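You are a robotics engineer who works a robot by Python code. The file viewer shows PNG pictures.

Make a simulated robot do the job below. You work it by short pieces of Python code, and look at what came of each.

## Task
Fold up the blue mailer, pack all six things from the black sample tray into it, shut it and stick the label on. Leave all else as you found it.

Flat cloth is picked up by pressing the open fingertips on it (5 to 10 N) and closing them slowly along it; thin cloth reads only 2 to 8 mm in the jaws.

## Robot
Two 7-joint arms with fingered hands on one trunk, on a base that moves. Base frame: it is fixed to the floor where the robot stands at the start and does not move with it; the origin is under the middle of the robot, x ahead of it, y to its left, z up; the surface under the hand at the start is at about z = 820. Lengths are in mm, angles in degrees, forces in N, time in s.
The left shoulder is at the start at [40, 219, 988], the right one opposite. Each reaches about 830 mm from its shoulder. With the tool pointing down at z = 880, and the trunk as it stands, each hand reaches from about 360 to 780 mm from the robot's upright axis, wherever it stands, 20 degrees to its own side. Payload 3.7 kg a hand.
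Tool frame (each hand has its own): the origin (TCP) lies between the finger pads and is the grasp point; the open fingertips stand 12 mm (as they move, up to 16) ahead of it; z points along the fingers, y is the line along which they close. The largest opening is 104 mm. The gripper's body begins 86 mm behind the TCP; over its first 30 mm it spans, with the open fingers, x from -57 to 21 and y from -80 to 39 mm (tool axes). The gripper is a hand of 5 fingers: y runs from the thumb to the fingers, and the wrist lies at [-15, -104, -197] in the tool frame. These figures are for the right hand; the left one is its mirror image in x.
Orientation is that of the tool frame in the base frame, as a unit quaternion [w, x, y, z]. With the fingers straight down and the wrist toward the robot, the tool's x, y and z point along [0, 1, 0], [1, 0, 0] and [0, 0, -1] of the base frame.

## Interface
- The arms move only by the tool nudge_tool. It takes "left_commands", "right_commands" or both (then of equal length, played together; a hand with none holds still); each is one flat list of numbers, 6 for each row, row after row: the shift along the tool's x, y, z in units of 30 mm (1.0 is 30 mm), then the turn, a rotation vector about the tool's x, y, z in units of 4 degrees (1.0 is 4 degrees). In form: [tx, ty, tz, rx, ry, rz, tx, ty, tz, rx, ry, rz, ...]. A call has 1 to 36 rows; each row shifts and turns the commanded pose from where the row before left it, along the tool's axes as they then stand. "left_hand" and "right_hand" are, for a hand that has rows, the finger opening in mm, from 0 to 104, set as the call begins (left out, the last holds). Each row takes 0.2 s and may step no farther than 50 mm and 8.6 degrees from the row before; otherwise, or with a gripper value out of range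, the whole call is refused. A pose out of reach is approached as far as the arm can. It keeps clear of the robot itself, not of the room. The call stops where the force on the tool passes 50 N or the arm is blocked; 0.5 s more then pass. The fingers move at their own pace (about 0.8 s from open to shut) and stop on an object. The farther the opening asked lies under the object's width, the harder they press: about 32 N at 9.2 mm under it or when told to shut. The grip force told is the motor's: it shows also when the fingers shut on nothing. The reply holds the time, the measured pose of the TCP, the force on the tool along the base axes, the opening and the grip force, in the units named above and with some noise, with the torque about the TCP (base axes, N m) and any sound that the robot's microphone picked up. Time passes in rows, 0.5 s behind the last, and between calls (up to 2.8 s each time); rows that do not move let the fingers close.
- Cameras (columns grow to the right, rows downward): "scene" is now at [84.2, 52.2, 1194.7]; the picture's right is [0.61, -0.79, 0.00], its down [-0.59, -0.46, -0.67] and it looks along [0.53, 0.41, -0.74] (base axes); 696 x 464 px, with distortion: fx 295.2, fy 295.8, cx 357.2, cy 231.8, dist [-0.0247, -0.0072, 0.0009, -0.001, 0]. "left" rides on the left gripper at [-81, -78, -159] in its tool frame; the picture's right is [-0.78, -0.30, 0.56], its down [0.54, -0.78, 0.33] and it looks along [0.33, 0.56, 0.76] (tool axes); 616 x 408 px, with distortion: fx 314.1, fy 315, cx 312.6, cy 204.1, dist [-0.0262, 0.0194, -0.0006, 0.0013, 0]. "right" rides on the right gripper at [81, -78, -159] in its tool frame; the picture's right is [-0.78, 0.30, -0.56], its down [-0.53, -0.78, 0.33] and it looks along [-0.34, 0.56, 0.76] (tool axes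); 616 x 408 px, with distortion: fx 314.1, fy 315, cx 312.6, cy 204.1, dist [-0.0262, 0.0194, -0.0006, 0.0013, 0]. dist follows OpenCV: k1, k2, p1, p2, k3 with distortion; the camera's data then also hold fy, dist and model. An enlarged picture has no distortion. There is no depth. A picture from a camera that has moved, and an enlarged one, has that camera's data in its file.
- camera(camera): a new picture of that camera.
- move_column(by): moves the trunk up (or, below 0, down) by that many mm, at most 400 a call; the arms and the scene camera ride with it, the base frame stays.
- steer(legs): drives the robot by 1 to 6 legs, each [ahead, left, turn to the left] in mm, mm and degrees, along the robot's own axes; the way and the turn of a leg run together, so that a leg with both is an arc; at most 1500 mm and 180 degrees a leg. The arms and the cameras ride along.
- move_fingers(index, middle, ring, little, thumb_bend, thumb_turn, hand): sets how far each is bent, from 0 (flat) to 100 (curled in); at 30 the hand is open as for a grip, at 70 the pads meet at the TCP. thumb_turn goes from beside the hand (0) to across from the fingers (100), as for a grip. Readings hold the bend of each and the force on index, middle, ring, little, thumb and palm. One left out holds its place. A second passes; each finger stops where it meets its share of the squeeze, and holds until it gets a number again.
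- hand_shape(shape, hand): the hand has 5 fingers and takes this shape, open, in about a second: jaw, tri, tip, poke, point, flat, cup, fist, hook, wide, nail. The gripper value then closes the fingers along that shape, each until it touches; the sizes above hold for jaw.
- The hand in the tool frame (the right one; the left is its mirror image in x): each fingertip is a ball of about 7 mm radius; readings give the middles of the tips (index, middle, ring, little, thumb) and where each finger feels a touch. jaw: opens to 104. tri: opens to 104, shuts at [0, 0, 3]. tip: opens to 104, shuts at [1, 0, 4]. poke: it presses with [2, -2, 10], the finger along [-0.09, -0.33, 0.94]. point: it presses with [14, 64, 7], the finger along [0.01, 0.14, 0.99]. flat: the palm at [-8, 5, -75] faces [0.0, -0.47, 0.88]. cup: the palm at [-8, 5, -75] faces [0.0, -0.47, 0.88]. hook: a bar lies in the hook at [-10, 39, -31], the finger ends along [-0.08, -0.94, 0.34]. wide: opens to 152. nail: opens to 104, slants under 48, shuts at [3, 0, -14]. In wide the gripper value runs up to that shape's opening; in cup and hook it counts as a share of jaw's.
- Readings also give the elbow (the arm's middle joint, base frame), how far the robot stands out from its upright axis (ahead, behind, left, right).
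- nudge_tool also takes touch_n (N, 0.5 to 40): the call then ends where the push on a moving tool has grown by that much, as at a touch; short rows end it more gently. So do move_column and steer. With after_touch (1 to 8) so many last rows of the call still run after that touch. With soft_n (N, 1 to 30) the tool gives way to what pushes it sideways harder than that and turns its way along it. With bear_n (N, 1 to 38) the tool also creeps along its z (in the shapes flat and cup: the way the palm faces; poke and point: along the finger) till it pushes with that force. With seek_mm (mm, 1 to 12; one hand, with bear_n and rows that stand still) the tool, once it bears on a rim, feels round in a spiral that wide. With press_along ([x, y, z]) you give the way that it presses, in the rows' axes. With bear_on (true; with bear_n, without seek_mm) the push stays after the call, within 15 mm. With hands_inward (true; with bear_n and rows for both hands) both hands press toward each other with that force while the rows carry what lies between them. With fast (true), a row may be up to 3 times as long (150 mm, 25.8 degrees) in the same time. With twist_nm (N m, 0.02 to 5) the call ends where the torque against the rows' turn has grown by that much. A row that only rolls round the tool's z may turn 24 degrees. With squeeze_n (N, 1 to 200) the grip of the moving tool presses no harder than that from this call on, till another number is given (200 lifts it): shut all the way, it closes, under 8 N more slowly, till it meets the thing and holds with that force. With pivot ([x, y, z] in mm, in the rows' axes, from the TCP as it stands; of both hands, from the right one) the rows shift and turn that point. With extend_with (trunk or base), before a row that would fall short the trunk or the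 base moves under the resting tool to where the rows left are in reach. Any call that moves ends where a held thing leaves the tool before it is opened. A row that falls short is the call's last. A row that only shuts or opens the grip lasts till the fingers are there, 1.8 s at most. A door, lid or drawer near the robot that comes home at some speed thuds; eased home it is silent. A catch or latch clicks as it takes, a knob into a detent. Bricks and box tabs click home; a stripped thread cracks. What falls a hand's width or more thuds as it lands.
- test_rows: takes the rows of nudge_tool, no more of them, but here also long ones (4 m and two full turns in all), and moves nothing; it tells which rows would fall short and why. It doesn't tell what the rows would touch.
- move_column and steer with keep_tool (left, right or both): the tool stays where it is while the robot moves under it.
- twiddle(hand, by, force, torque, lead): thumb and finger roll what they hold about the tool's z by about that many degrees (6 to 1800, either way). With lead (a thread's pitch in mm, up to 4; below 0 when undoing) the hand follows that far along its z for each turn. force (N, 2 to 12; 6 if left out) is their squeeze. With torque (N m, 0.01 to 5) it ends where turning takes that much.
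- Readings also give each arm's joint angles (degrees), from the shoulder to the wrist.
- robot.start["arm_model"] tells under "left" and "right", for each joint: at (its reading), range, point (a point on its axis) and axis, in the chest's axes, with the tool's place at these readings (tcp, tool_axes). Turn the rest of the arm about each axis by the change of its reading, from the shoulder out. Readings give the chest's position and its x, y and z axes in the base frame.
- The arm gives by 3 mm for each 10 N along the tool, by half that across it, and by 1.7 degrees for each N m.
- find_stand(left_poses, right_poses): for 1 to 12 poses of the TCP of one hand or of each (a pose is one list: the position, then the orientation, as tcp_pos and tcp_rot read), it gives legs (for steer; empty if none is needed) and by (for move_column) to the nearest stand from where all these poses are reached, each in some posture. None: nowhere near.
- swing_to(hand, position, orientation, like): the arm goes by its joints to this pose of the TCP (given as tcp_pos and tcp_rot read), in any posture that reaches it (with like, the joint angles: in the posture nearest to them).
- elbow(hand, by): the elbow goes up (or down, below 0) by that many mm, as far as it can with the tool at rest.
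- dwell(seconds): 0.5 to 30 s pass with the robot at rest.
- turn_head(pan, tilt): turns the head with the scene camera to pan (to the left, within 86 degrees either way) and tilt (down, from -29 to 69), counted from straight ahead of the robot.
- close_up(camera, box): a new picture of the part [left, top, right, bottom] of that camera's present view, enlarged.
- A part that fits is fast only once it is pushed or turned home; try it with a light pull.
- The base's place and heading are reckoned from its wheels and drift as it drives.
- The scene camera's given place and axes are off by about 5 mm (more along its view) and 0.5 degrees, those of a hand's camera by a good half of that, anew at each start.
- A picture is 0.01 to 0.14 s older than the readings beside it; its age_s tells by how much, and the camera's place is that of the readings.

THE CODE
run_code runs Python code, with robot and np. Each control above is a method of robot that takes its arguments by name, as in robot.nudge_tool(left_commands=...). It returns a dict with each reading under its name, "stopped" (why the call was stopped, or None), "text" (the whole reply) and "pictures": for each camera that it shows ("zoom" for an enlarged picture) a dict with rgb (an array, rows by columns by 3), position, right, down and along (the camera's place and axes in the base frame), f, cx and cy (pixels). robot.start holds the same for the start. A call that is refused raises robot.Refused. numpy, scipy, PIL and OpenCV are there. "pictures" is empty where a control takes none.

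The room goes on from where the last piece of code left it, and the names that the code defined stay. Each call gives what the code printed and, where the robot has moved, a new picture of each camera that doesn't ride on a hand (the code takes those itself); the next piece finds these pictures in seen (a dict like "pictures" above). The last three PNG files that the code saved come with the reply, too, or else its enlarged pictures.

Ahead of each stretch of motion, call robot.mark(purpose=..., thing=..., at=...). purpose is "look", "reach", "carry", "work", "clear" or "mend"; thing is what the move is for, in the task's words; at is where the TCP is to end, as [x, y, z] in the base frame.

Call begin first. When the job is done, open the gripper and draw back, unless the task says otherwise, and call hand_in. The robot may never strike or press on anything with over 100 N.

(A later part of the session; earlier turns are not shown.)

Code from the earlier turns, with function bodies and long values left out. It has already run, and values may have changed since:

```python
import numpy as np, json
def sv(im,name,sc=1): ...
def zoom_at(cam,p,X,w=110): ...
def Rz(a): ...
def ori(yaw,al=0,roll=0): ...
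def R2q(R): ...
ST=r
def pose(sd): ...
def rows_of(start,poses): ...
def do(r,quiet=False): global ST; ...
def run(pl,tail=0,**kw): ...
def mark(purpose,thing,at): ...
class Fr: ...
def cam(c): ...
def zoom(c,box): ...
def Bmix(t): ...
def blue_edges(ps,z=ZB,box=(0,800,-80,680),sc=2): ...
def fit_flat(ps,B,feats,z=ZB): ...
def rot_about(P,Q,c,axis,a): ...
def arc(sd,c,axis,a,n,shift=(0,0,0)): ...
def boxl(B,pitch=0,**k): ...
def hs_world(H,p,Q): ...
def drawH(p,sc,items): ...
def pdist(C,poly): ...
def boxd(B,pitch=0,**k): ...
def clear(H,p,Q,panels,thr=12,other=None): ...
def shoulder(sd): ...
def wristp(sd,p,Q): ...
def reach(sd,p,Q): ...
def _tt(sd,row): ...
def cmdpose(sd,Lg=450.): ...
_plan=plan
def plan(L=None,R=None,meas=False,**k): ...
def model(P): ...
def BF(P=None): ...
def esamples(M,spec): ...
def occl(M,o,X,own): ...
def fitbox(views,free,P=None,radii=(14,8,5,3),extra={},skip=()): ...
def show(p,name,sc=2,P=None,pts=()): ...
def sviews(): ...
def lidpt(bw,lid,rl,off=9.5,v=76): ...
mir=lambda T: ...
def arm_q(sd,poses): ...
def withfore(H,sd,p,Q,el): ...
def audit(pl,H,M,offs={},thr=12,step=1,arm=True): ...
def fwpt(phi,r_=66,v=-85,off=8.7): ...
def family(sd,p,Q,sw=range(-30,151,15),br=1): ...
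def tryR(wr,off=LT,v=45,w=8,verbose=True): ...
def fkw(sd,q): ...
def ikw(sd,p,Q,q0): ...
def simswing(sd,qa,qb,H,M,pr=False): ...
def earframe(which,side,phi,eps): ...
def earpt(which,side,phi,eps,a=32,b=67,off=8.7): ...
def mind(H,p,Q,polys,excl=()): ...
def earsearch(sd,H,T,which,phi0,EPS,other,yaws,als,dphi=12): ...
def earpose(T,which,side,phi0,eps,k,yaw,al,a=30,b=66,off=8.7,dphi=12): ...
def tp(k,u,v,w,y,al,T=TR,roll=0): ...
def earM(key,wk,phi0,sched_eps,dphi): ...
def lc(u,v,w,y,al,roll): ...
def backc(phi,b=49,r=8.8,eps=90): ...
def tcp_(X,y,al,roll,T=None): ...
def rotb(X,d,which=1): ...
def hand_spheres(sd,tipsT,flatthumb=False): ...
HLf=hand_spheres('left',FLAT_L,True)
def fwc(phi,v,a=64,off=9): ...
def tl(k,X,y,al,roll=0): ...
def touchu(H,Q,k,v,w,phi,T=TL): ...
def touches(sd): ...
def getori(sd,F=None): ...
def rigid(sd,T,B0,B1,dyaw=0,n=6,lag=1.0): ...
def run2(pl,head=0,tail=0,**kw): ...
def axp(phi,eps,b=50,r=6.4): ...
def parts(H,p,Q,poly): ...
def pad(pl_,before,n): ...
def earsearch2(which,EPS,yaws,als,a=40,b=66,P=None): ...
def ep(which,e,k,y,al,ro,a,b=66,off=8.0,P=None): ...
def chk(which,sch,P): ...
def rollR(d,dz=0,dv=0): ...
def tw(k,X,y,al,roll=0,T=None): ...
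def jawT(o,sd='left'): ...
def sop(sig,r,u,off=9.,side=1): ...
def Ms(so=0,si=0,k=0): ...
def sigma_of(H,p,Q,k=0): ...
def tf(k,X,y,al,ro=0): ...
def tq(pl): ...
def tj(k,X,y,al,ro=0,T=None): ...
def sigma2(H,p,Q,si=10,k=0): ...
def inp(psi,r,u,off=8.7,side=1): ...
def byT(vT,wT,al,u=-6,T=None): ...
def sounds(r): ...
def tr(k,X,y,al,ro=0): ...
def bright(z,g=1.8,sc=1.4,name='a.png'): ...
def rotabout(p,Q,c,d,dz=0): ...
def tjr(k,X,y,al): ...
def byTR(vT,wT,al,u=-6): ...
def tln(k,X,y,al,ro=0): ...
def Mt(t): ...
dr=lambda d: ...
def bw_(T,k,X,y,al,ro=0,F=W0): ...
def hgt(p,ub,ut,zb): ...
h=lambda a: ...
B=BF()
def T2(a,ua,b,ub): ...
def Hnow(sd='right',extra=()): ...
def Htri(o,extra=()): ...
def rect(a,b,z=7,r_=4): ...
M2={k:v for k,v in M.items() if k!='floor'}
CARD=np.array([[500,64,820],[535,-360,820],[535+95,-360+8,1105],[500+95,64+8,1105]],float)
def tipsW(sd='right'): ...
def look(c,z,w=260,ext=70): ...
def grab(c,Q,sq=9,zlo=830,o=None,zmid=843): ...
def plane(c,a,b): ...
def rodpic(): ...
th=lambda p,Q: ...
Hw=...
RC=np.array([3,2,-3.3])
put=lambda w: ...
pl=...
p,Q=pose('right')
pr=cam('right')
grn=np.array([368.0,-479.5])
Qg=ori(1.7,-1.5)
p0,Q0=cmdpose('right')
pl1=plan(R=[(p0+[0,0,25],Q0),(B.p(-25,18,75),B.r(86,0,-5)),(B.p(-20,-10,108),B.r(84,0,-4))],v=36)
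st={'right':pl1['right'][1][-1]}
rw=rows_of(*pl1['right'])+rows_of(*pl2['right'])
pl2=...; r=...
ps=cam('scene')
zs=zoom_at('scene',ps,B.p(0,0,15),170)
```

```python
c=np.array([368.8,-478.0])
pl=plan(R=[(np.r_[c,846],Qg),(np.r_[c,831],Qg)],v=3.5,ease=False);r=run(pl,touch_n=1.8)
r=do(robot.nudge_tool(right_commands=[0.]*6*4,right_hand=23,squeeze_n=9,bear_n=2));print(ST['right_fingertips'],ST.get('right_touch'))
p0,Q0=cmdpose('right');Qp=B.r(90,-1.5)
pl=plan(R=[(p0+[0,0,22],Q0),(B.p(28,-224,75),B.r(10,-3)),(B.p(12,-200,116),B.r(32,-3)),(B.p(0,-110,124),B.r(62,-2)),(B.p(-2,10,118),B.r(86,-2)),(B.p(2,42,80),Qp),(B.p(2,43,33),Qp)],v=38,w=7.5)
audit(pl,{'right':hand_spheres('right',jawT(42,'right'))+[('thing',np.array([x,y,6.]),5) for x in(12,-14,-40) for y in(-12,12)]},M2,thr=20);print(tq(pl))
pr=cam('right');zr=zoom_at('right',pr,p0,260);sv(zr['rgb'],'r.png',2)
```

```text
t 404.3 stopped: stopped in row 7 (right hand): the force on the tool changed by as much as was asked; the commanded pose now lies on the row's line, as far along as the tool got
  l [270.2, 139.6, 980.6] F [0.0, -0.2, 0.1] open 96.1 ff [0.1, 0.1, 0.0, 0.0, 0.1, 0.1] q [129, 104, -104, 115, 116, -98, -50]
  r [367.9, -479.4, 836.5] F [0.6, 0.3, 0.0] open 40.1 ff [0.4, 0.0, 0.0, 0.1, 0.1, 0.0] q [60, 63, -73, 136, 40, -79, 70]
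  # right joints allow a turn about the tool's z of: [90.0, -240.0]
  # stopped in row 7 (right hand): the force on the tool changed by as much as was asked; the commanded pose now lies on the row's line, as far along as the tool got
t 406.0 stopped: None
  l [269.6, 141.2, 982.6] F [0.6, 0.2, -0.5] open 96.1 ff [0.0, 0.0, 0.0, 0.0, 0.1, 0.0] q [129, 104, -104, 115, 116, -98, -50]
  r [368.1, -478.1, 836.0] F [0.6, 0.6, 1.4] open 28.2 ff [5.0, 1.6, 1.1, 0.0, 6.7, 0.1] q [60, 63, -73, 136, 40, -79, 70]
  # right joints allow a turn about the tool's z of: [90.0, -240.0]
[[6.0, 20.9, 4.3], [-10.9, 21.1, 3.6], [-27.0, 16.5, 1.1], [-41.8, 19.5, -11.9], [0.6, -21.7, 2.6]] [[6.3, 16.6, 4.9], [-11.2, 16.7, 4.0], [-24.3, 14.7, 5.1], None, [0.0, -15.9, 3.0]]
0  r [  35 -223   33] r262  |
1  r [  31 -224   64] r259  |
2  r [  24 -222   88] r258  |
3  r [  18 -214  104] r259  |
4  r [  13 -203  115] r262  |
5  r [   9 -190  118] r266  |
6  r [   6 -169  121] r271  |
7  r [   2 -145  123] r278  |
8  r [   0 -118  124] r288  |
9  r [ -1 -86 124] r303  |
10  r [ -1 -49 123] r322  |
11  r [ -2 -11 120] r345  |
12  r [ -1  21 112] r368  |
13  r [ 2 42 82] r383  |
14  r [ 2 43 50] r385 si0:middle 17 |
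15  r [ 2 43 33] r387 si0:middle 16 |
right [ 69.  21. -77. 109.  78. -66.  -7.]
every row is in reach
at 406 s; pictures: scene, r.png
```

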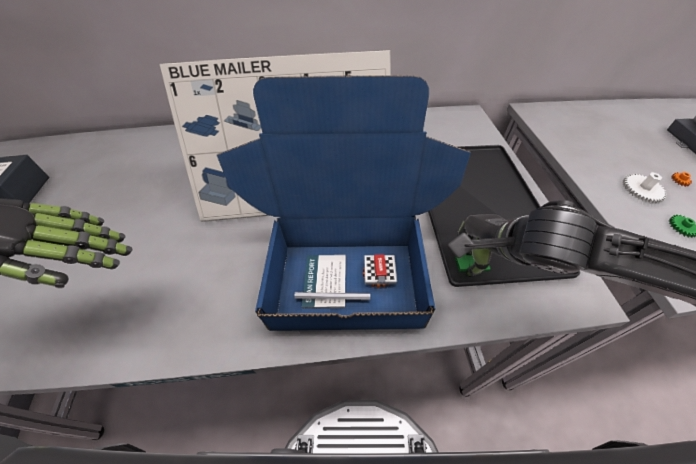

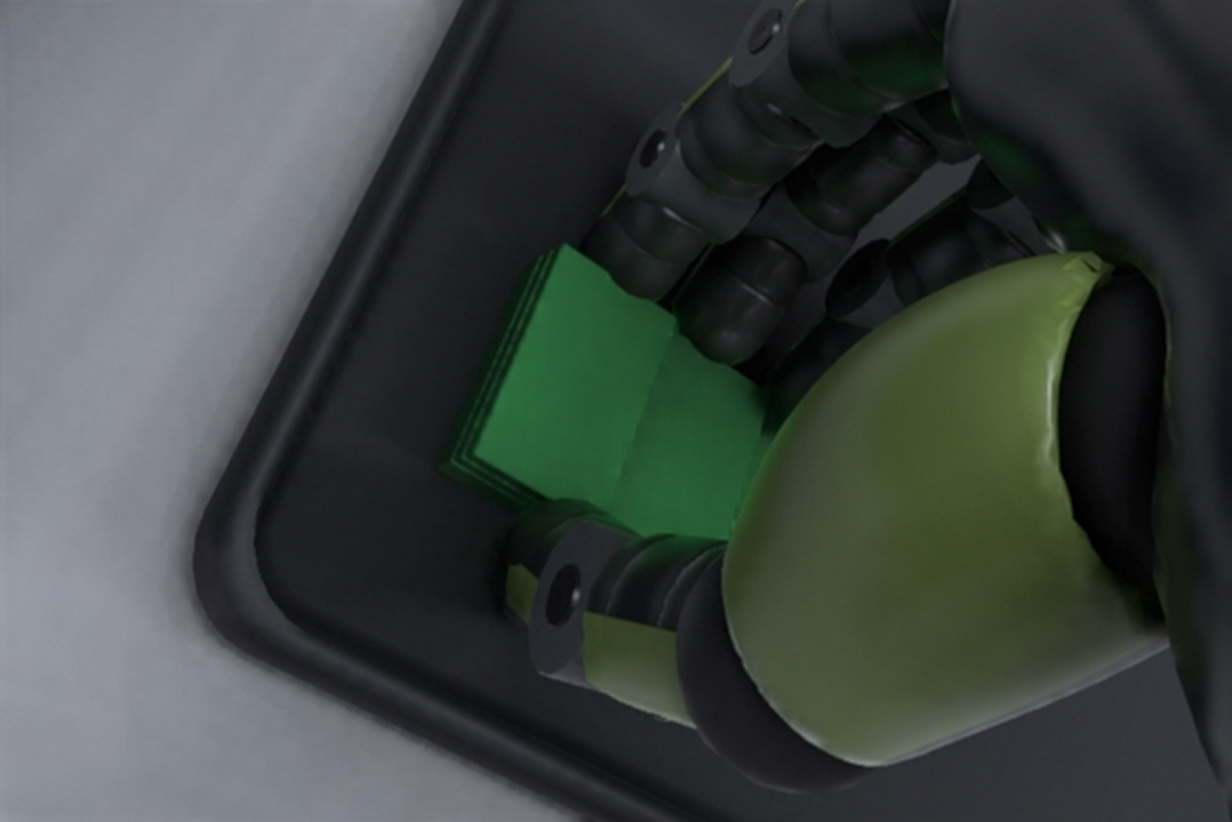

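```python
mark('carry','green stepped block',B.p(2,43,24))
r=run(pl)
print(ST['right_fingertips'],ST.get('right_touch'))
if not r['stopped']:
    r=run(plan(R=[(B.p(2,43,18),Qp)],v=2.5,ease=False),touch_n=1.5)
print(B.inv(pose('right')[0]),touches('right'))
pr=cam('right');sv(pr['rgb'],'r.png',2)
```

```text
t 409.7 stopped: None
  l [270.4, 140.6, 981.5] F [0.2, 0.3, -0.3] open 96.1 ff [0.0, 0.1, 0.1, 0.0, 0.0, 0.0] q [130, 104, -104, 116, 117, -98, -50]
  r [344.6, -210.0, 854.0] F [-0.9, -0.8, 1.9] open 25.3 ff [5.8, 5.1, 0.1, 0.1, 8.3, 0.0] q [69, 21, -77, 109, 78, -66, -8]
  # right joints allow a turn about the tool's z of: [160.0, -170.0]
[[7.5, 21.0, 4.1], [-10.9, 19.1, 2.5], [-27.2, 14.8, -0.2], [-42.7, 15.6, -12.3], [0.5, -20.8, 3.0]] [[7.2, 15.6, 4.2], [-11.6, 16.4, 10.1], None, None, [0.3, -15.6, 3.2]]
t 410.8 stopped: stopped in row 3 (right hand): the force on the tool changed by as much as was asked; the commanded pose now lies on the row's line, as far along as the tool got
  l [270.2, 140.4, 981.5] F [0.3, -0.5, 0.5] open 96.1 ff [0.0, 0.1, 0.0, 0.0, 0.0, 0.0] q [130, 104, -104, 115, 117, -98, -50]
  r [343.6, -211.1, 851.8] F [0.0, -1.5, 5.4] open 23.4 ff [6.5, 0.1, 0.0, 0.0, 6.7, 0.0] q [69, 22, -77, 109, 78, -66, -8]
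  # right joints allow a turn about the tool's z of: [160.0, -170.0]
  # stopped in row 3 (right hand): the force on the tool changed by as much as was asked; the commanded pose now lies on the row's line, as far along as the tool got
[ 2.4711069  42.49365219 31.8       ] [[-3.8, 59.5, 21.2], None, None, None, [3.1, 29.0, 27.9]]
at 411 s; pictures: scene, r.png
```

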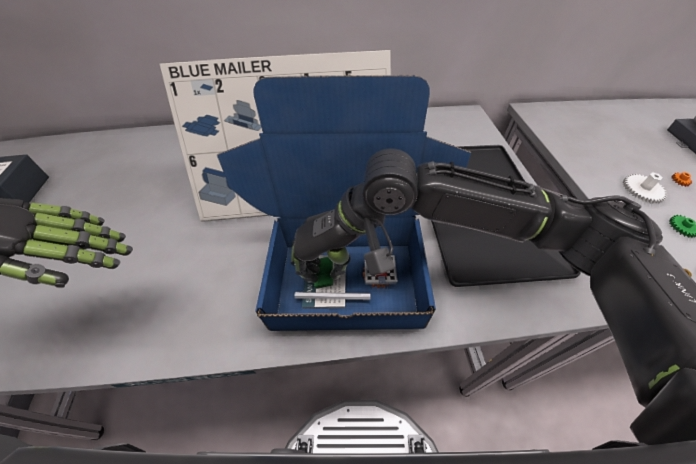

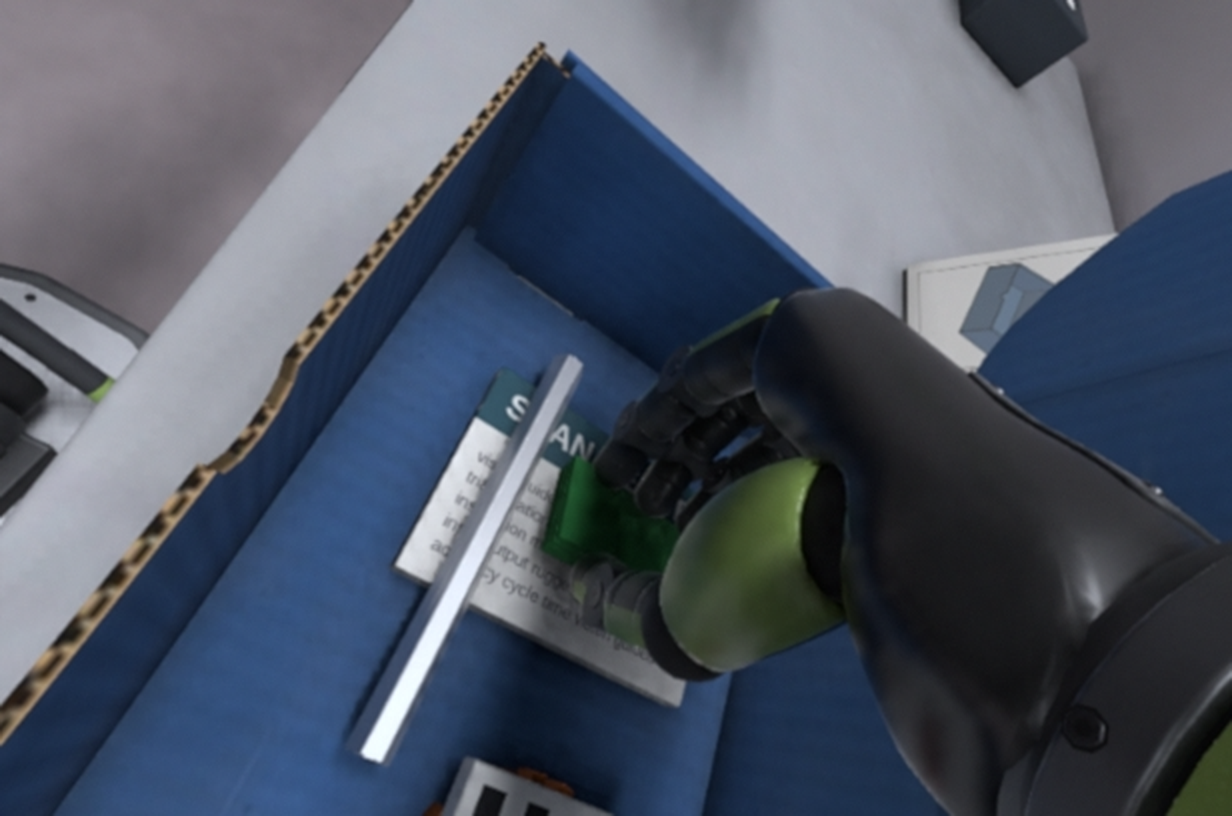

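```python
def boxviews(): return [zoom('scene',b) for b in([210,60,360,220],[330,60,480,220],[240,205,360,340],[330,205,450,340])]
PAR=fitbox(boxviews(),['x','y','a','fw','bw','lid','fl0','fl1','tuck']);B=BF();M=model(PAR)
for k in('lid','tuck','fl1'): print(k,np.round(B.inv(M[k]),1).tolist())
```

```text
{'x': 340.2, 'y': -253.4, 'a': -1.5, 'fw': 83.8, 'bw': 85.5, 'lid': -0.9, 'fl0': 1.5, 'fl1': 1.9, 'tuck': -2.0} n 305 med 0.34
lid [[90.6, -116.7, 82.4], [106.0, -116.7, 244.7], [106.0, 116.7, 244.7], [90.6, 116.7, 82.4]]
tuck [[106.0, -112.0, 244.7], [113.4, -112.0, 302.2], [114.9, -105.0, 314.1], [115.6, -93.0, 319.1], [115.6, 93.0, 319.1], [114.9, 105.0, 314.1], [113.4, 112.0, 302.2], [106.0, 112.0, 244.7]]
fl1 [[90.8, -116.7, 84.4], [90.6, -128.7, 86.5], [90.8, -140.7, 92.5], [91.4, -153.7, 103.5], [92.8, -170.7, 124.4], [94.8, -188.7, 152.4], [100.7, -188.7, 214.1], [105.4, -116.7, 238.8]]
at 411 s; pictures: 1785_zoom.png, 1786_zoom.png, 1787_zoom.png
```

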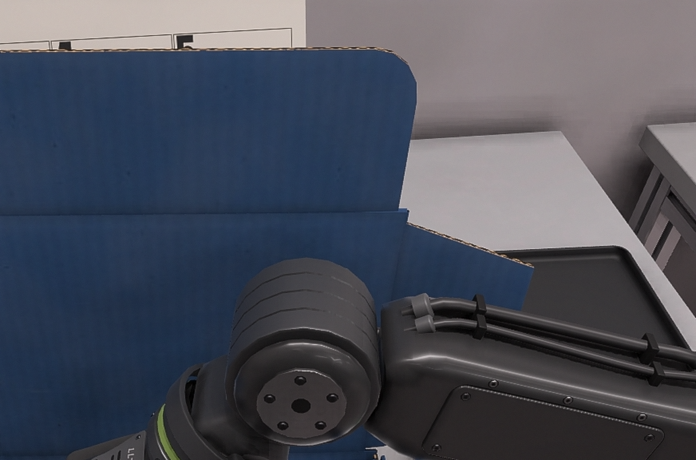

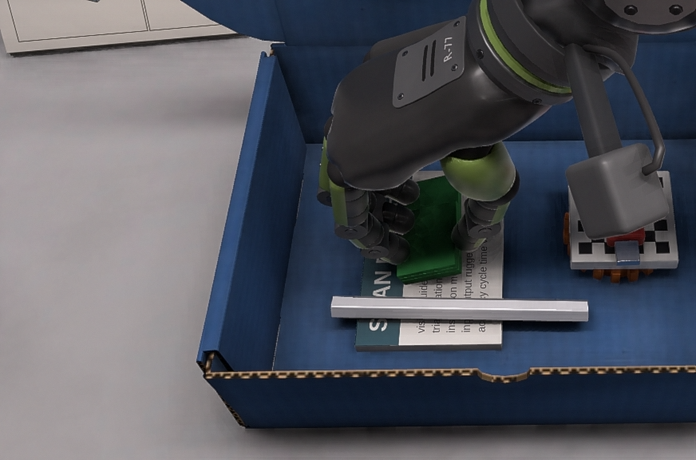

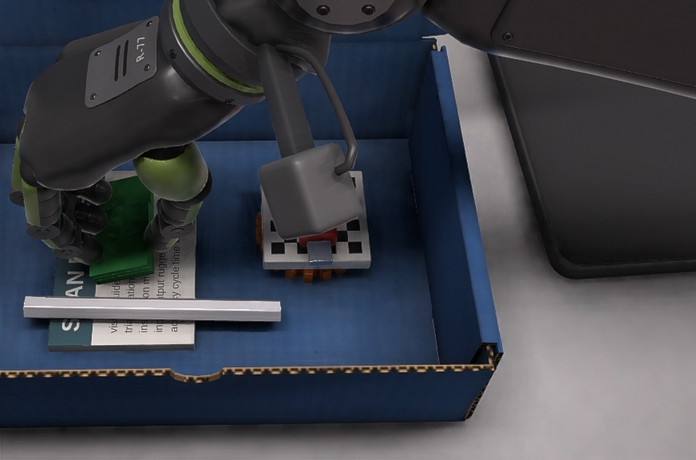

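```python
def lidF(P=None):
    P=P or PAR;a=np.radians(P['bw']);H_=np.array([84.2+81.5*np.cos(a),1.2+81.5*np.sin(a)]);return H_,P['bw']+P['lid']-90   # hinge (u,w), tilt toward robot
def LP(s,n,v,th=None,P=None,H_=None):
    h_,t=lidF(P);h_=h_ if H_ is None else H_;t=np.radians(t if th is None else th)
    return B.p(h_[0]-s*np.sin(t)-n*np.cos(t),v,h_[1]+s*np.cos(t)-n*np.sin(t))
def TK(d,tau,v,off=0,**k):
    t=np.radians(tau);return LP(163+d*np.cos(t)+off*np.sin(t),d*np.sin(t)-off*np.cos(t),v,**k)
VT=-35;PT=np.array([0,-0.5,2.])
def tkpose(tau,al,d=28,dz=0): Q=B.r(0,al);return (TK(d,tau,VT)+[0,0,dz]-Q@PT,Q)
p0,Q0=cmdpose('right')
g=tkpose(-2,10)
plU=plan(R=[(p0+[0,0,25],Q0),(B.p(0,35,100),B.r(84)),(B.p(5,10,200),B.r(52,0)),(B.p(30,-20,310),B.r(18,4)),(B.p(85,VT,350),B.r(2,10)),(g[0]+[3,0,55],g[1]),g],v=42,w=7.5)
H56=hand_spheres('right',jawT(56,'right'))
audit(plU,{'right':H56,'left':HLf},{**M,'card':CARD},thr=20)
plF=_plan(R=[tkpose(5,30),tkpose(18,50),tkpose(40,70),tkpose(60,86),tkpose(85,95),tkpose(115,100)],start={'right':g},w=7)
rw=rows_of(*plU['right'])+rows_of(*plF['right']);print(len(rw)//6,robot.test_rows(right_commands=rw[:216])['text'].split('\n')[0])
A=arm_q('right',plU['right'][1]+plF['right'][1])
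for a in A[len(plU['right'][1])-1:]: print(np.round(a[0]),round(a[1]),np.round(a[2]))
```

```text
0  r [ 2 43 49] r387 so0:middle 20; si0:middle 13 |
1  r [ 1 38 85] r373  |
2  r [  0  31 117] r358  |
3  r [  1  26 142] r348  |
4  r [  2  19 165] r340  |
5  r [  4  13 188] r336  |
6  r [  6   7 212] r334  |
7  r [ 10   0 238] r336  |
8  r [ 15  -7 264] r342  |
9  r [ 22 -13 289] r353  |
10  r [ 30 -20 311] r365  |
11  r [ 51 -29 334] r382  |
12  r [ 80 -35 350] r403  |
13  r [113 -35 330] r415  |
14  r [112 -35 294] r397 tuck:little 20 |
15  r [110 -35 275] r386 tuck:little 13 |
right [ 104.   19.  -73.  109.   62. -103.   81.]
30 right hand would fall short: row 26, 27, 28, 29, 30 (row 26: the arm would meet the robot's body; short by 2.0 mm and 4.0 degrees; another posture of the arm reaches the last pose; with extend_with the robot looks for a place from which the rows are in reach)
[ 104.   19.  -73.  109.   62. -103.   81.] 0 [ 304. -583. 1185.]
[ 104.   20.  -74.  112.   59. -103.   83.] 0 [ 303. -585. 1185.]
[ 104.   20.  -76.  117.   53. -103.   86.] 0 [ 303. -588. 1185.]
[ 104.   20.  -78.  122.   46. -104.   90.] 0 [ 302. -589. 1184.]
[ 104.   20.  -82.  126.   38. -106.   93.] 0 [ 303. -589. 1183.]
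[ 104.   20.  -87.  130.   29. -108.   97.] 0 [ 304. -585. 1182.]
[ 104.   19.  -92.  133.   20. -111.  100.] 0 [ 307. -580. 1181.]
[ 111.   16. -104.  135.   16. -113.  110.] 0 [ 300. -564. 1215.]
[ 128.    5. -122.  135.   23. -113.  134.] 0 [ 269. -505. 1293.]
[ 139.  -12. -135.  135.   32. -113.  158.] 0 [ 228. -416. 1330.]
[ 143.  -21. -141.  134.   37. -113.  169.] 10 [ 205. -367. 1331.]
[ 144.  -21. -142.  134.   35. -113.  169.] 33 [ 203. -367. 1332.]
[ 144.  -21. -144.  134.   33. -113.  169.] 58 [ 203. -368. 1332.]
[ 143.  -21. -145.  133.   31. -113.  168.] 81 [ 207. -368. 1329.]
[ 141.  -21. -145.  132.   30. -113.  167.] 94 [ 212. -369. 1325.]
at 411 s; pictures: scene
```

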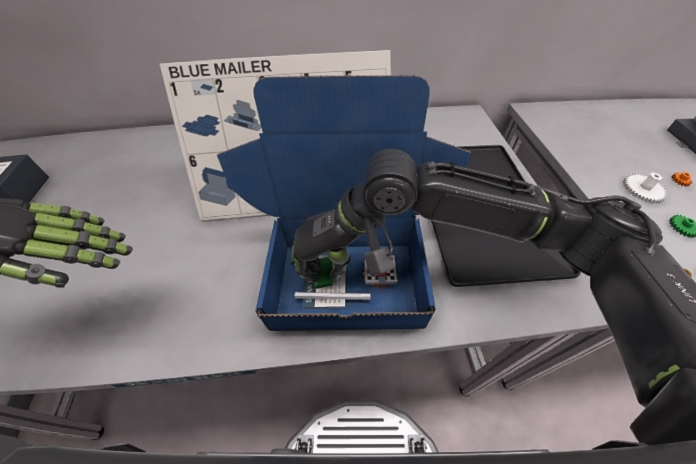

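```python
def lidax(th=None,P=None):
    t=np.radians(lidF(P)[1] if th is None else th)
    return B.R@np.array([-np.sin(t),0,np.cos(t)]),B.R@np.array([-np.cos(t),0,-np.sin(t)]),B.R@np.array([0,1.,0])
def mk(y,z,lam):
    l=np.radians(lam);y2=y*np.cos(l)-z*np.sin(l);z2=z*np.cos(l)+y*np.sin(l);return np.stack([np.cross(y2,z2),y2,z2],1)
def flpose(sd,phi,lam,gam=45,s=108,d=37,th=None,back=0,H_=None):
    sg=1 if sd=='left' else -1;S,N,V=lidax(th);f=np.radians(phi);g=np.radians(gam)
    D=N*np.sin(f)+sg*V*np.cos(f);m=N*np.cos(f)-sg*V*np.sin(f);a=D*np.cos(g)+S*np.sin(g)
    Q=mk(-m,-a,lam);return (LP(s,0,sg*116.7,th,H_=H_)+d*D+back*a-Q@PT,Q)
def tkp(tau,lam,gam=0,d=28,v=-35,th=None,back=0,dz=0):
    S,N,V=lidax(th);f=np.radians(tau);g=np.radians(gam);D=S*np.cos(f)+N*np.sin(f);m=N*np.cos(f)-S*np.sin(f);a=D*np.cos(g)-V*np.sin(g)
    Q=mk(-m,-a,lam);return (LP(163,0,v,th)+d*D+back*a+[0,0,dz]-Q@PT,Q)
def virt(stand,dzt=0):
    F0=Fr(*ST['robot x, y, heading'],0);F1=Fr(*stand,dzt);Rv=Rz(ST['robot x, y, heading'][2]-stand[2])
    return lambda pq:(F0.p(*F1.inv(pq[0])),Rv@pq[1])
def vtest(stand,dzt=0,L=None,R=None,show=True):
    f=virt(stand,dzt);a={}
    for sd,ps in(('left',L),('right',R)):
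        if ps is not None: a[sd+'_commands']=rows_of(cmdpose(sd),[f(x) for x in ps])
    t=robot.test_rows(**a)['text'].split('\n')
    return [x for x in t if 'hand' in x or 'reach' in x][:2]
S2=(-180,-240,-1.5)
upR=[(p0+[0,0,100],Q0),(B.p(5,10,200),B.r(52,0)),(B.p(30,-20,310),B.r(18,4))]
fv=virt(S2);finv=lambda pq:(Fr(*S2,0).p(*Fr(*ST['robot x, y, heading'],0).inv(pq[0])),Rz(S2[2]-ST['robot x, y, heading'][2])@pq[1])
for gam in(0,25,45):
    tk=[tkp(-2,15,gam,back=70),tkp(-2,15,gam),tkp(5,30,gam),tkp(20,35,gam),tkp(40,32,gam),tkp(60,25,gam),tkp(85,5,gam),tkp(112,-15,gam)]
    print(gam,vtest(S2,0,R=[finv(x) for x in upR]+tk),[round(reach('right',*fv(x))) for x in tk])
    for x in(tk[1],tk[4],tk[-1]): print('   ',[(a,b,c) for a,b,c,e in family('right',*fv(x),sw=range(0,121,30))])
```

```text
0 ['every row is in reach'] [552, 518, 445, 399, 386, 398, 407, 431]
    [(0, [74, -19, -6, 72, 166, 103, -169], -2), (30, [79, -3, -29, 72, -166, 103, -150], -2), (60, [90, 9, -55, 72, -139, 95, -134], 20), (90, [106, 15, -83, 72, -116, 81, -123], 34), (120, [123, 13, -113, 72, -93, 63, -118], 34)]
    [(0, [30, -14, -22, 109, 142, 44, -157], 9), (30, [43, 6, -40, 109, 142, 60, -132], 22), (60, [61, 21, -64, 109, 150, 74, -109], 14), (90, [86, 26, -93, 109, 162, 85, -86], 2), (120, [111, 19, -121, 109, 177, 90, -61], -13)]
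    [(0, [20, -9, -23, 98, 60, 23, -75], 14), (30, [32, 9, -44, 98, 89, 45, -86], 32), (60, [51, 21, -70, 98, 106, 68, -82], 44), (90, [74, 23, -100, 98, 123, 90, -73], 25), (120, [95, 14, -127, 98, 144, 107, -56], 8)]
25 ['every row is in reach'] [515, 490, 424, 385, 379, 394, 404, 424]
    [(0, [69, -11, -5, 81, -174, 101, -150], -10), (30, [74, 6, -28, 81, -149, 95, -131], 15), (60, [86, 20, -55, 81, -127, 81, -116], 34), (90, [105, 27, -86, 81, -108, 63, -106], 50), (120, [125, 23, -118, 81, -87, 43, -103], 29)]
    [(0, [29, -9, -17, 111, 163, 37, -148], 1), (30, [39, 12, -35, 111, 152, 47, -112], 12), (60, [58, 28, -60, 111, 151, 59, -84], 13), (90, [85, 34, -93, 111, 156, 71, -59], 8), (120, [111, 26, -125, 111, 165, 79, -34], -1)]
    [(0, [21, -4, -11, 100, -65, 16, 67], 19), (30, [29, 16, -32, 100, 60, 14, -42], 39), (60, [46, 32, -60, 100, 91, 37, -55], 44), (90, [72, 37, -95, 100, 106, 60, -51], 44), (120, [97, 28, -129, 100, 122, 82, -41], 18)]
45 ['every row is in reach'] [485, 469, 411, 383, 388, 415, 437, 456]
    [(0, [62, -6, -3, 88, -160, 94, -136], 4), (30, [67, 13, -26, 88, -139, 83, -117], 25), (60, [81, 28, -54, 88, -122, 67, -103], 42), (90, [103, 35, -88, 88, -107, 47, -92], 56), (120, [125, 29, -123, 88, -90, 26, -87], 24)]
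    [(0, [27, -6, -13, 109, -178, 28, -144], -14), (30, [36, 15, -32, 109, 155, 33, -94], 9), (60, [54, 32, -58, 109, 145, 46, -60], 19), (90, [82, 38, -93, 109, 146, 61, -34], 18), (120, [108, 29, -127, 109, 153, 74, -10], 11)]
    [(0, [29, -1, -2, 91, -73, 41, 86], 22), (30, [34, 19, -25, 91, -30, 24, 60], 42), (60, [48, 35, -54, 91, 40, 26, 6], 53), (90, [73, 41, -91, 91, 77, 45, -14], 53), (120, [98, 34, -128, 91, 98, 67, -15], 19)]
at 411 s; pictures: scene
```

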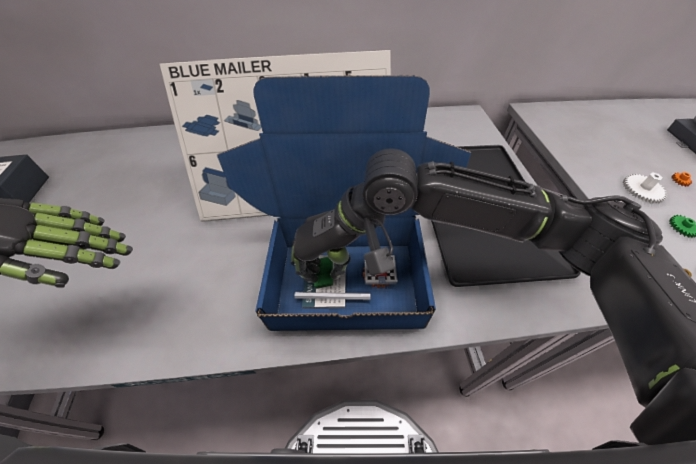

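```python
FSEQ=[(2,15,None),(8,28,None),(25,32,None),(45,25,None),(65,8,None),(82,-10,None),(94,-22,None),(94,-22,15),(94,-22,30),(94,-22,44)]
def fseq(sd,gam): return [flpose(sd,2,15,gam,back=100),flpose(sd,2,15,gam)]+[flpose(sd,a,b,gam,th=c) for a,b,c in FSEQ[1:]]+[flpose(sd,94,-22,gam,th=44,back=60)]
tk=[tkp(-2,15,0,back=70),tkp(-2,15,0),tkp(20,35,0),tkp(60,25,0),tkp(112,-15,0),tkp(60,5),tkp(60,5,back=70)]
Rl=[finv(x) for x in upR]+tk
for gam in(35,45,55):
    for dzt in(0,-80):
        R_=Rl+fseq('right',gam);L_=[(Fr(*S2,dzt).p(*Fr(*ST['robot x, y, heading'],0).inv(cmdpose('left')[0])),Rz(1.1)@cmdpose('left')[1])]*len(Rl)+fseq('left',gam)
        fv=virt(S2,dzt)
        print(gam,dzt,vtest(S2,dzt,L=L_,R=R_),[round(reach('right',*fv(x))) for x in fseq('right',gam)])
print(len(Rl))
fv=virt(S2)
for x in fseq('right',45)[1::2]: print('   ',np.round(B.inv(wristp('right',*x))),[(a,b) for a,b,c,e in family('right',*fv(x),sw=range(30,121,30),br=1)])
```

```text
35 0 ['every row is in reach'] [463, 436, 383, 357, 369, 384, 390, 393, 328, 322, 351, 319]
35 -80 ['every row is in reach'] [480, 444, 388, 361, 376, 396, 405, 409, 327, 300, 312, 273]
45 0 ['every row is in reach'] [465, 437, 386, 364, 383, 406, 418, 421, 337, 312, 326, 284]
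45 -80 ['every row is in reach'] [487, 449, 394, 372, 393, 422, 437, 441, 344, 300, 294, 248]
55 0 ['every row is in reach'] [468, 439, 390, 374, 400, 433, 450, 453, 355, 312, 308, 260]
55 -80 ['left hand would fall short: row 20, 21 (row 20: joint 6, 7 at its end (1 is at the shoulder); short by 7.0 mm and 3.0 degrees; another posture of the arm reaches the last pose; with extend_with the robot looks for a place from which the rows are in reach)', 'right hand would fall short: row 20, 21 (row 20: joint 6, 7 at its end (1 is at the shoulder); short by 7.0 mm and 3.0 degrees; another posture of the arm reaches the last pose; with extend_with the robot looks for a place from which the rows are in reach)'] [496, 454, 401, 384, 413, 452, 472, 476, 369, 310, 286, 237]
10
    [ -46. -276.  311.] [(30, [49, 27, -17, 96, -133, 75, -127]), (60, [63, 45, -46, 96, -120, 57, -112]), (90, [94, 53, -91, 96, -110, 36, -99]), (120, [124, 45, -135, 96, -107, 13, -81])]
    [-121. -151.  281.] [(30, [42, 17, -27, 114, 173, 88, -98]), (60, [60, 36, -53, 114, -173, 88, -72]), (90, [89, 43, -90, 114, -161, 82, -46]), (120, [119, 35, -127, 114, -151, 71, -22])]
    [-103.  -73.  328.] [(30, [54, 6, -34, 104, 163, 117, -82]), (60, [71, 22, -58, 104, -166, 118, -55]), (90, [94, 28, -88, 104, -140, 107, -31]), (120, [119, 23, -118, 104, -120, 88, -15])]
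    [-88. -81. 356.] [(30, [58, 5, -32, 101, 179, 124, -59]), (60, [74, 21, -56, 101, -149, 117, -33]), (90, [97, 29, -87, 101, -125, 101, -14]), (120, [121, 24, -118, 101, -106, 79, -4])]
    [-214.  -81.  202.] [(30, [28, 14, -43, 126, 145, 96, -43]), (60, [51, 29, -68, 126, 162, 108, -18]), (90, [81, 32, -99, 126, -176, 111, 11]), (120, [107, 22, -127, 126, -155, 104, 39])]
    [-293.  -78.  126.] [(30, [15, 22, -56, 132, 121, 89, -27]), (60, [42, 31, -83, 132, 134, 112, -9]), (90, [72, 28, -113, 132, 158, 128, 18]), (120, [96, 13, -135, 132, -168, 131, 54])]
at 411 s; pictures: scene
```

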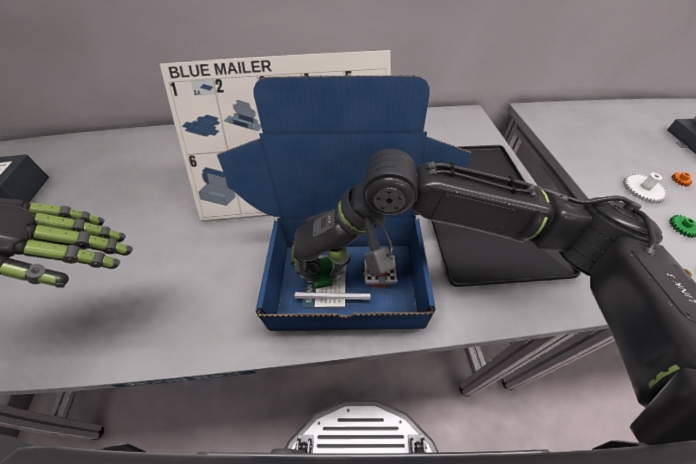

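```python
p0,Q0=cmdpose('right')
pl=plan(R=[(p0+[0,0,25],Q0),(B.p(0,35,100),B.r(84)),(B.p(5,10,200),B.r(52,0)),(B.p(25,-20,305),B.r(20,4))],v=42,w=7.5)
mark('clear','green stepped block',B.p(25,-20,305))
r=run2(pl,head=2,right_hand=50,squeeze_n=20)
if not r['stopped']:
    mark('reach','blue mailer tuck flap',B.p(25,-20,305))
    r=do(robot.steer(legs=[[-162,16,1.1]],keep_tool='both'))
print(ST['robot x, y, heading'],ST['chest position'])
ps=cam('scene');sv(ps['rgb'],'s.png',2);zs=zoom_at('scene',ps,B.p(0,0,15),150);sv(zs['rgb'],'z.png',2)
pr=cam('right');sv(pr['rgb'],'r.png',2)
```

```text
t 415.7 stopped: None
  l [270.3, 140.6, 981.0] F [0.0, -0.5, 0.3] open 96.1 ff [0.1, 0.0, 0.0, 0.0, 0.1, 0.0] q [129, 104, -104, 116, 116, -98, -50]
  r [363.8, -273.0, 1124.0] F [0.1, -1.2, 0.5] open 49.7 ff [0.0, 0.0, 0.0, 0.0, 0.0, 0.1] q [108, 22, -65, 116, 79, -100, 72]
  # right joints allow a turn about the tool's z of: [140.0, -170.0]
t 419.5 stopped: None
  l [275.8, 141.9, 979.7] F [1.4, -0.1, 0.5] open 96.1 ff [0.0, 0.0, 0.0, 0.0, 0.1, 0.0] q [119, 73, -111, 87, 123, -81, -58]
  r [371.7, -273.1, 1121.8] F [0.3, 0.8, 0.5] open 49.7 ff [0.0, 0.1, 0.0, 0.1, 0.1, 0.0] q [103, 21, -69, 87, 72, -87, 44]
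[-174.3, -247.1, -1.0] [-171.7, -243.6, 1106.2]
at 420 s; pictures: scene, s.png, z.png, r.png
```

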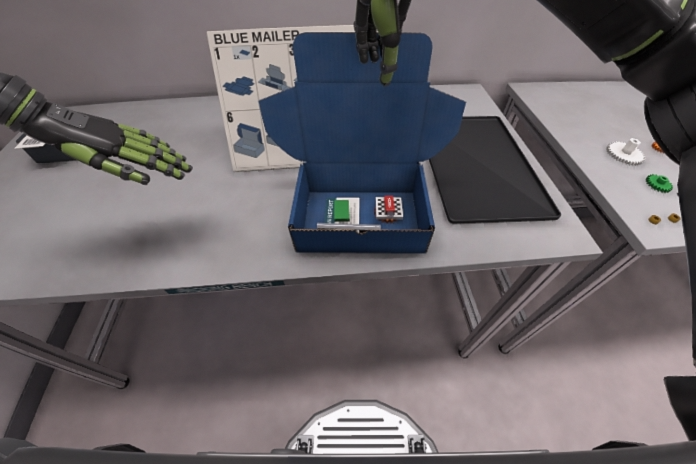

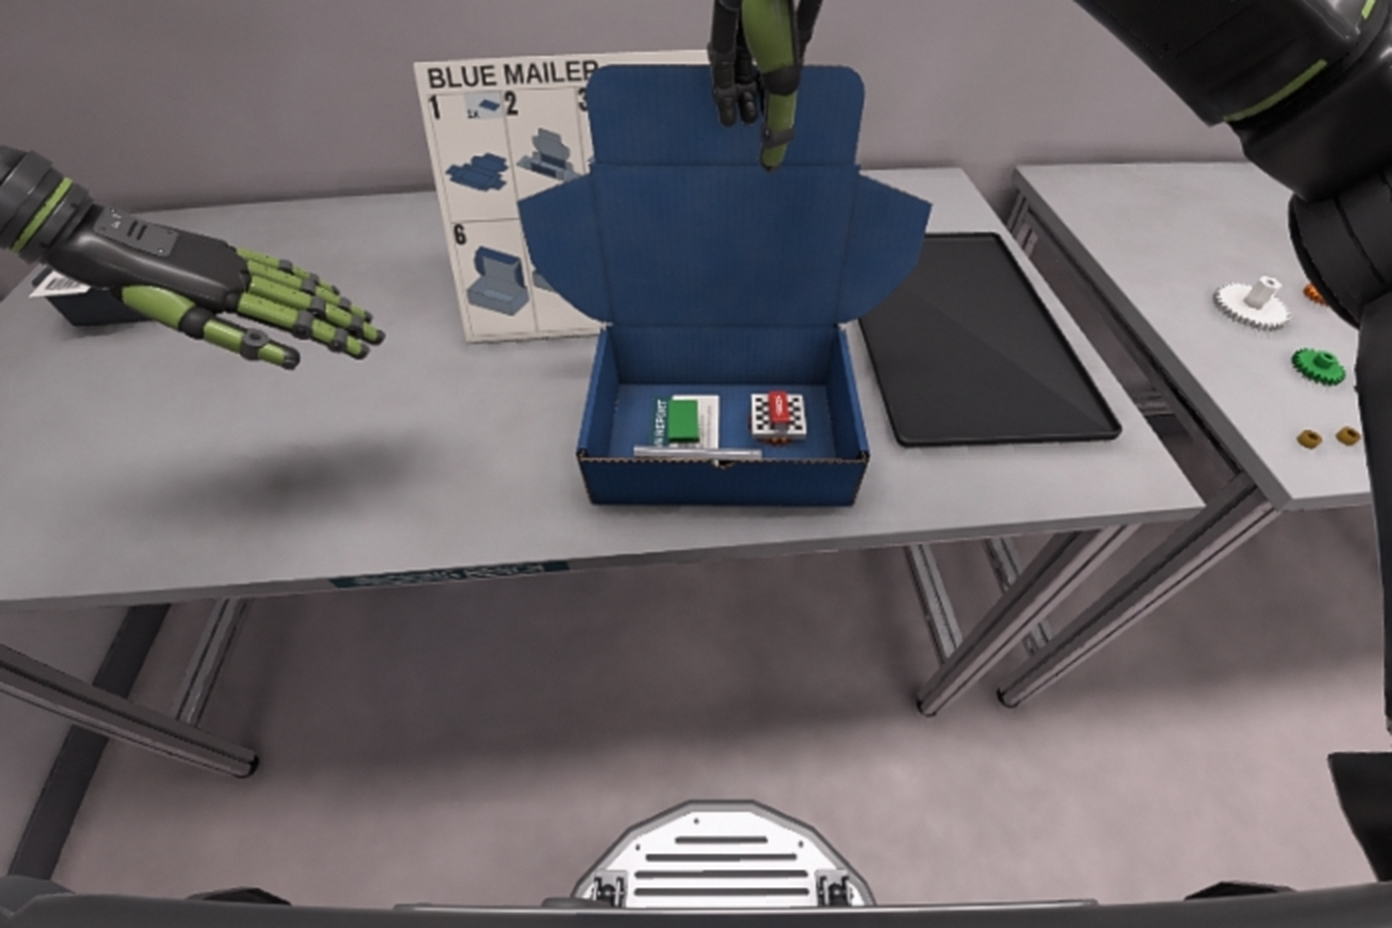

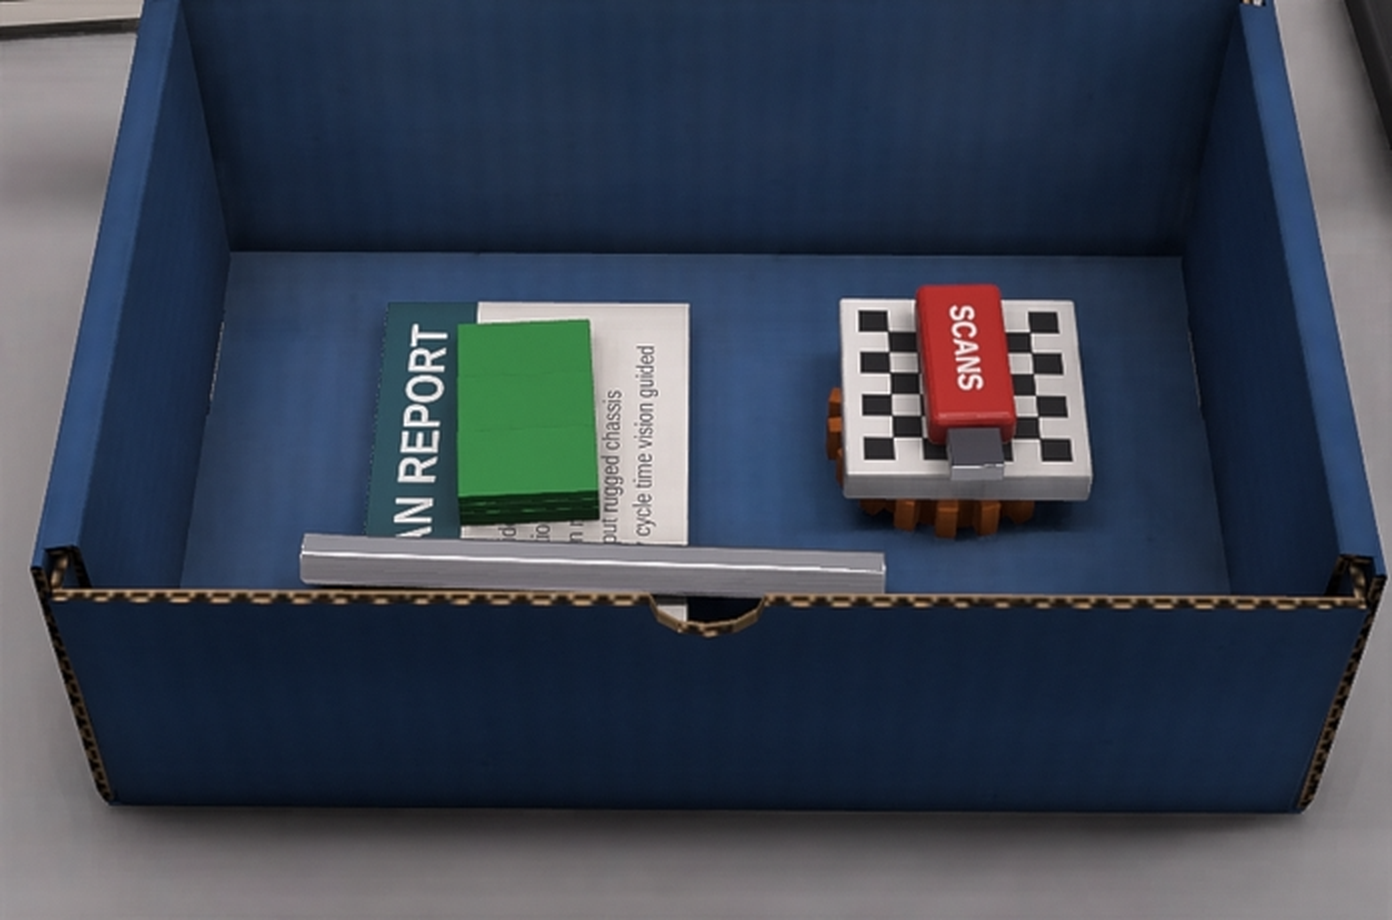

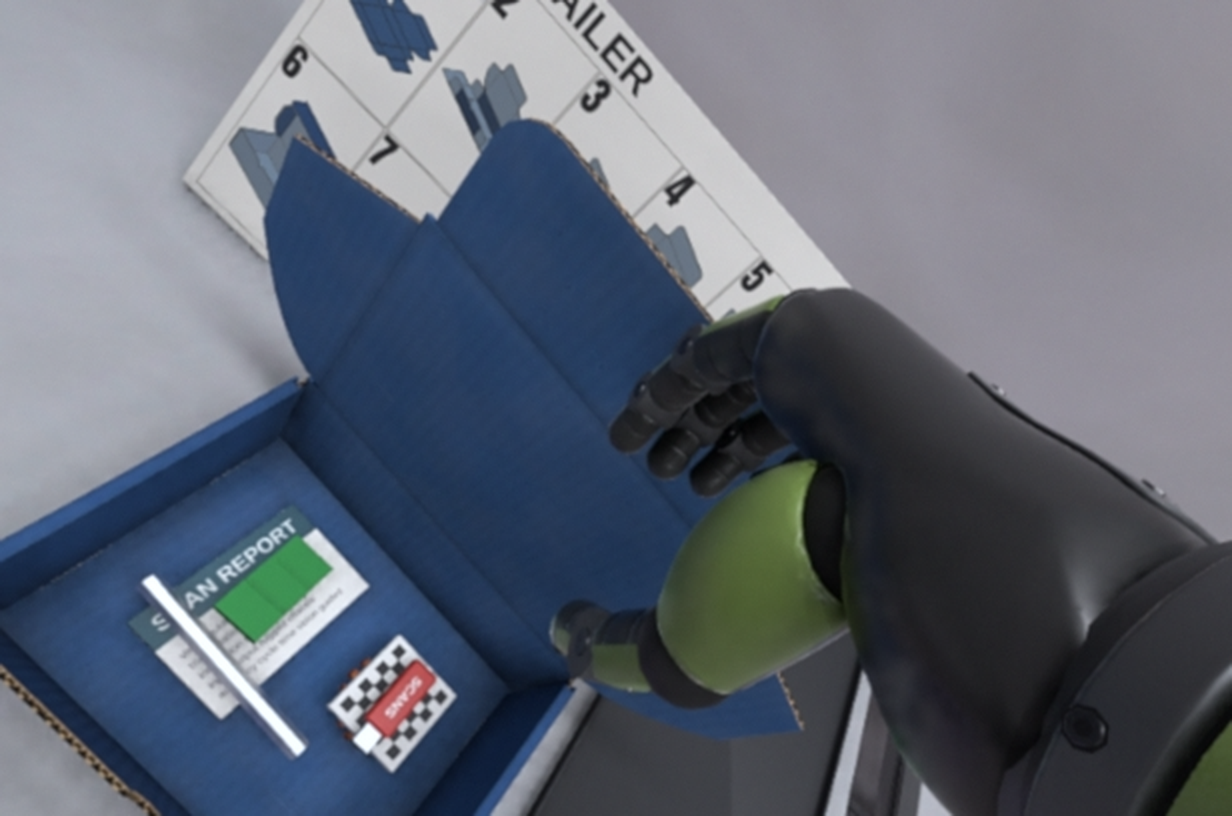

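```python
def boxviews(): return [zoom('scene',b) for b in([245,20,375,170],[345,20,475,170],[275,150,365,265],[355,150,445,265])]
PAR=fitbox(boxviews()+[zoom('right',[0,40,420,400])],['x','y','a','fw','bw','lid','fl0','fl1','tuck']);B=BF();M=model(PAR)
print(lidF())
H50=hand_spheres('right',jawT(50,'right'))
VT=-30
g=tkp(PAR['tuck'],16,v=VT,d=27)
plU=plan(R=[(B.p(52,-25,338),B.r(9,7)),(B.p(95,VT,348),B.r(1,9)),tkp(PAR['tuck'],16,v=VT,d=27,back=50),g],v=32,w=7)
audit(plU,{'right':H50,'left':HLf},{**M,'card':CARD},thr=25);print(tq(plU))
pl_=cam('left');sv(pl_['rgb'],'l.png',1.5)
```

```text
{'x': 339.4, 'y': -253.4, 'a': -1.4, 'fw': 84.4, 'bw': 85.7, 'lid': -1.2, 'fl0': 1.1, 'fl1': 2.3, 'tuck': -1.6} n 488 med 0.59
(array([90.25660563, 82.47464259]), -5.462302589354763)
0  r [ 35 -20 316] r475  |
1  r [ 46 -24 334] r486  |
2  r [ 72 -28 345] r506 tuck:middle 19 |
3  r [103 -30 344] r529 tuck:index 25 |
4  r [115 -30 316] r528 tuck:thumb 21 |
5  r [113 -30 288] r516 tuck:little 19 |
6  r [109 -30 274] r508 tuck:little 13 |
right [102.  15. -77.  75.  58. -85.  58.]
every row is in reach
at 420 s; pictures: scene, l.png
```

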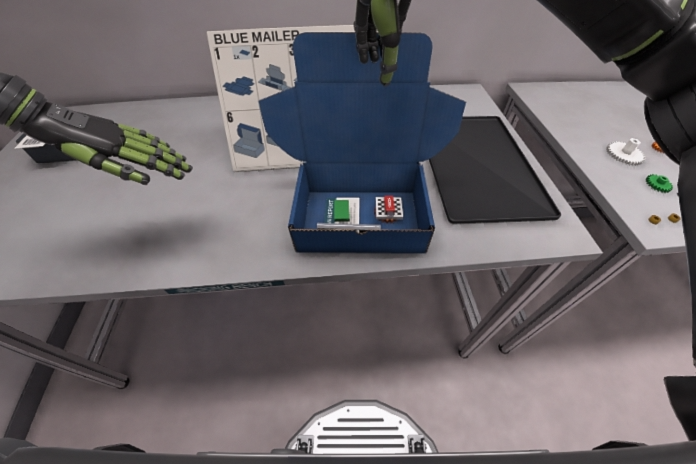

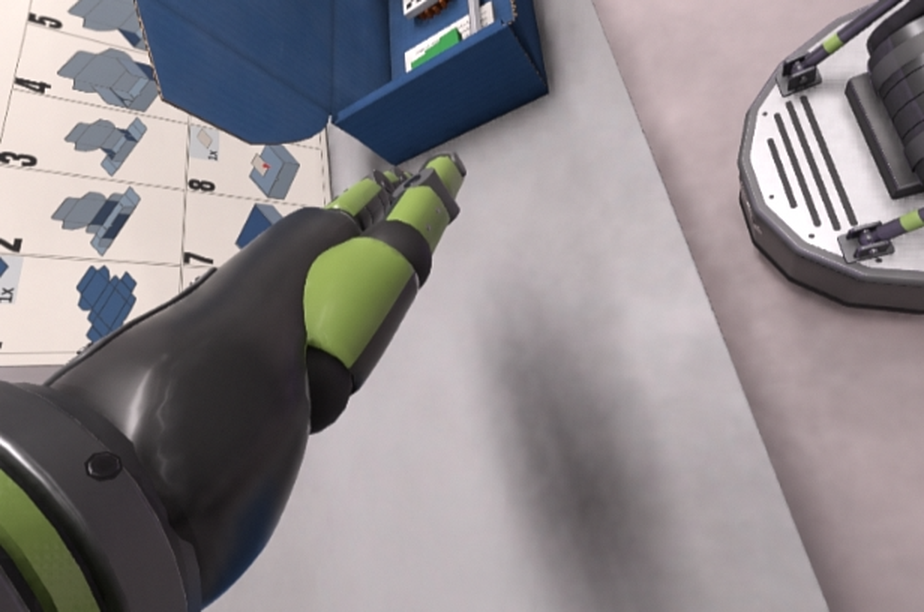

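```python
z8=zoom('left',[115,75,225,150]);sv(np.ascontiguousarray(np.rot90(z8['rgb'],-1)),'c8.png',1.5)
mark('reach','blue mailer tuck flap',g[0])
r=run(plU)
r=do(robot.nudge_tool(right_commands=[0.]*6*4,right_hand=0,squeeze_n=20));print(ST['right_fingertips'],ST.get('right_touch'),ST['right_moment'])
def refit(free=('x','y','a','bw','lid','tuck'),radii=(10,6,4,3),hands=('right','left'),skip=()):
    global PAR,B,M
    vs=boxviews()+[cam(c) for c in hands]
    PAR=fitbox(vs,list(free),radii=radii,skip=skip);B=BF();M=model(PAR);return vs
vs=refit()
z=zoom('scene',[235,10,485,270]);show(z,'z.png',2);show(vs[-2],'r.png',2)
```

```text
t 422.0 stopped: None
  l [275.4, 141.9, 980.0] F [0.2, 0.1, 0.4] open 96.1 ff [0.0, 0.1, 0.0, 0.0, 0.0, 0.0] q [119, 73, -111, 87, 123, -81, -58]
  r [447.6, -288.5, 1093.4] F [0.6, 0.4, -1.3] open 49.7 ff [0.0, 0.1, 0.1, 0.0, 0.1, 0.0] q [102, 16, -77, 76, 58, -85, 58]
  # right joints allow a turn about the tool's z of: [70.0, -90.0]
t 424.8 stopped: None
  l [275.4, 141.8, 980.1] F [-0.5, 0.8, -0.7] open 96.1 ff [0.0, 0.0, 0.0, 0.0, 0.0, 0.1] q [119, 73, -111, 87, 123, -81, -58]
  r [447.3, -288.6, 1093.4] F [-0.3, -0.5, -1.0] open 0.0 ff [9.9, 3.7, 2.4, 2.4, 19.3, 0.0] q [102, 16, -77, 76, 58, -85, 58]
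  # right joints allow a turn about the tool's z of: [70.0, -90.0]
[[6.9, 2.1, 4.4], [-10.1, 1.8, 3.5], [-26.8, 4.0, -0.5], [-42.1, 3.6, -12.2], [0.7, -11.8, 3.1]] [[6.7, -2.8, 2.3], [-10.1, -3.4, 1.6], [-27.3, -1.7, -1.4], [-43.1, 0.2, -13.1], [1.5, -5.5, 4.5]] [0.0, 0.12, 0.2]
{'x': 340.0, 'y': -252.6, 'a': -1.7, 'bw': 86.1, 'lid': -2.1, 'tuck': 3.0} n 495 med 0.59
at 425 s; pictures: scene, c8.png, z.png, r.png
```

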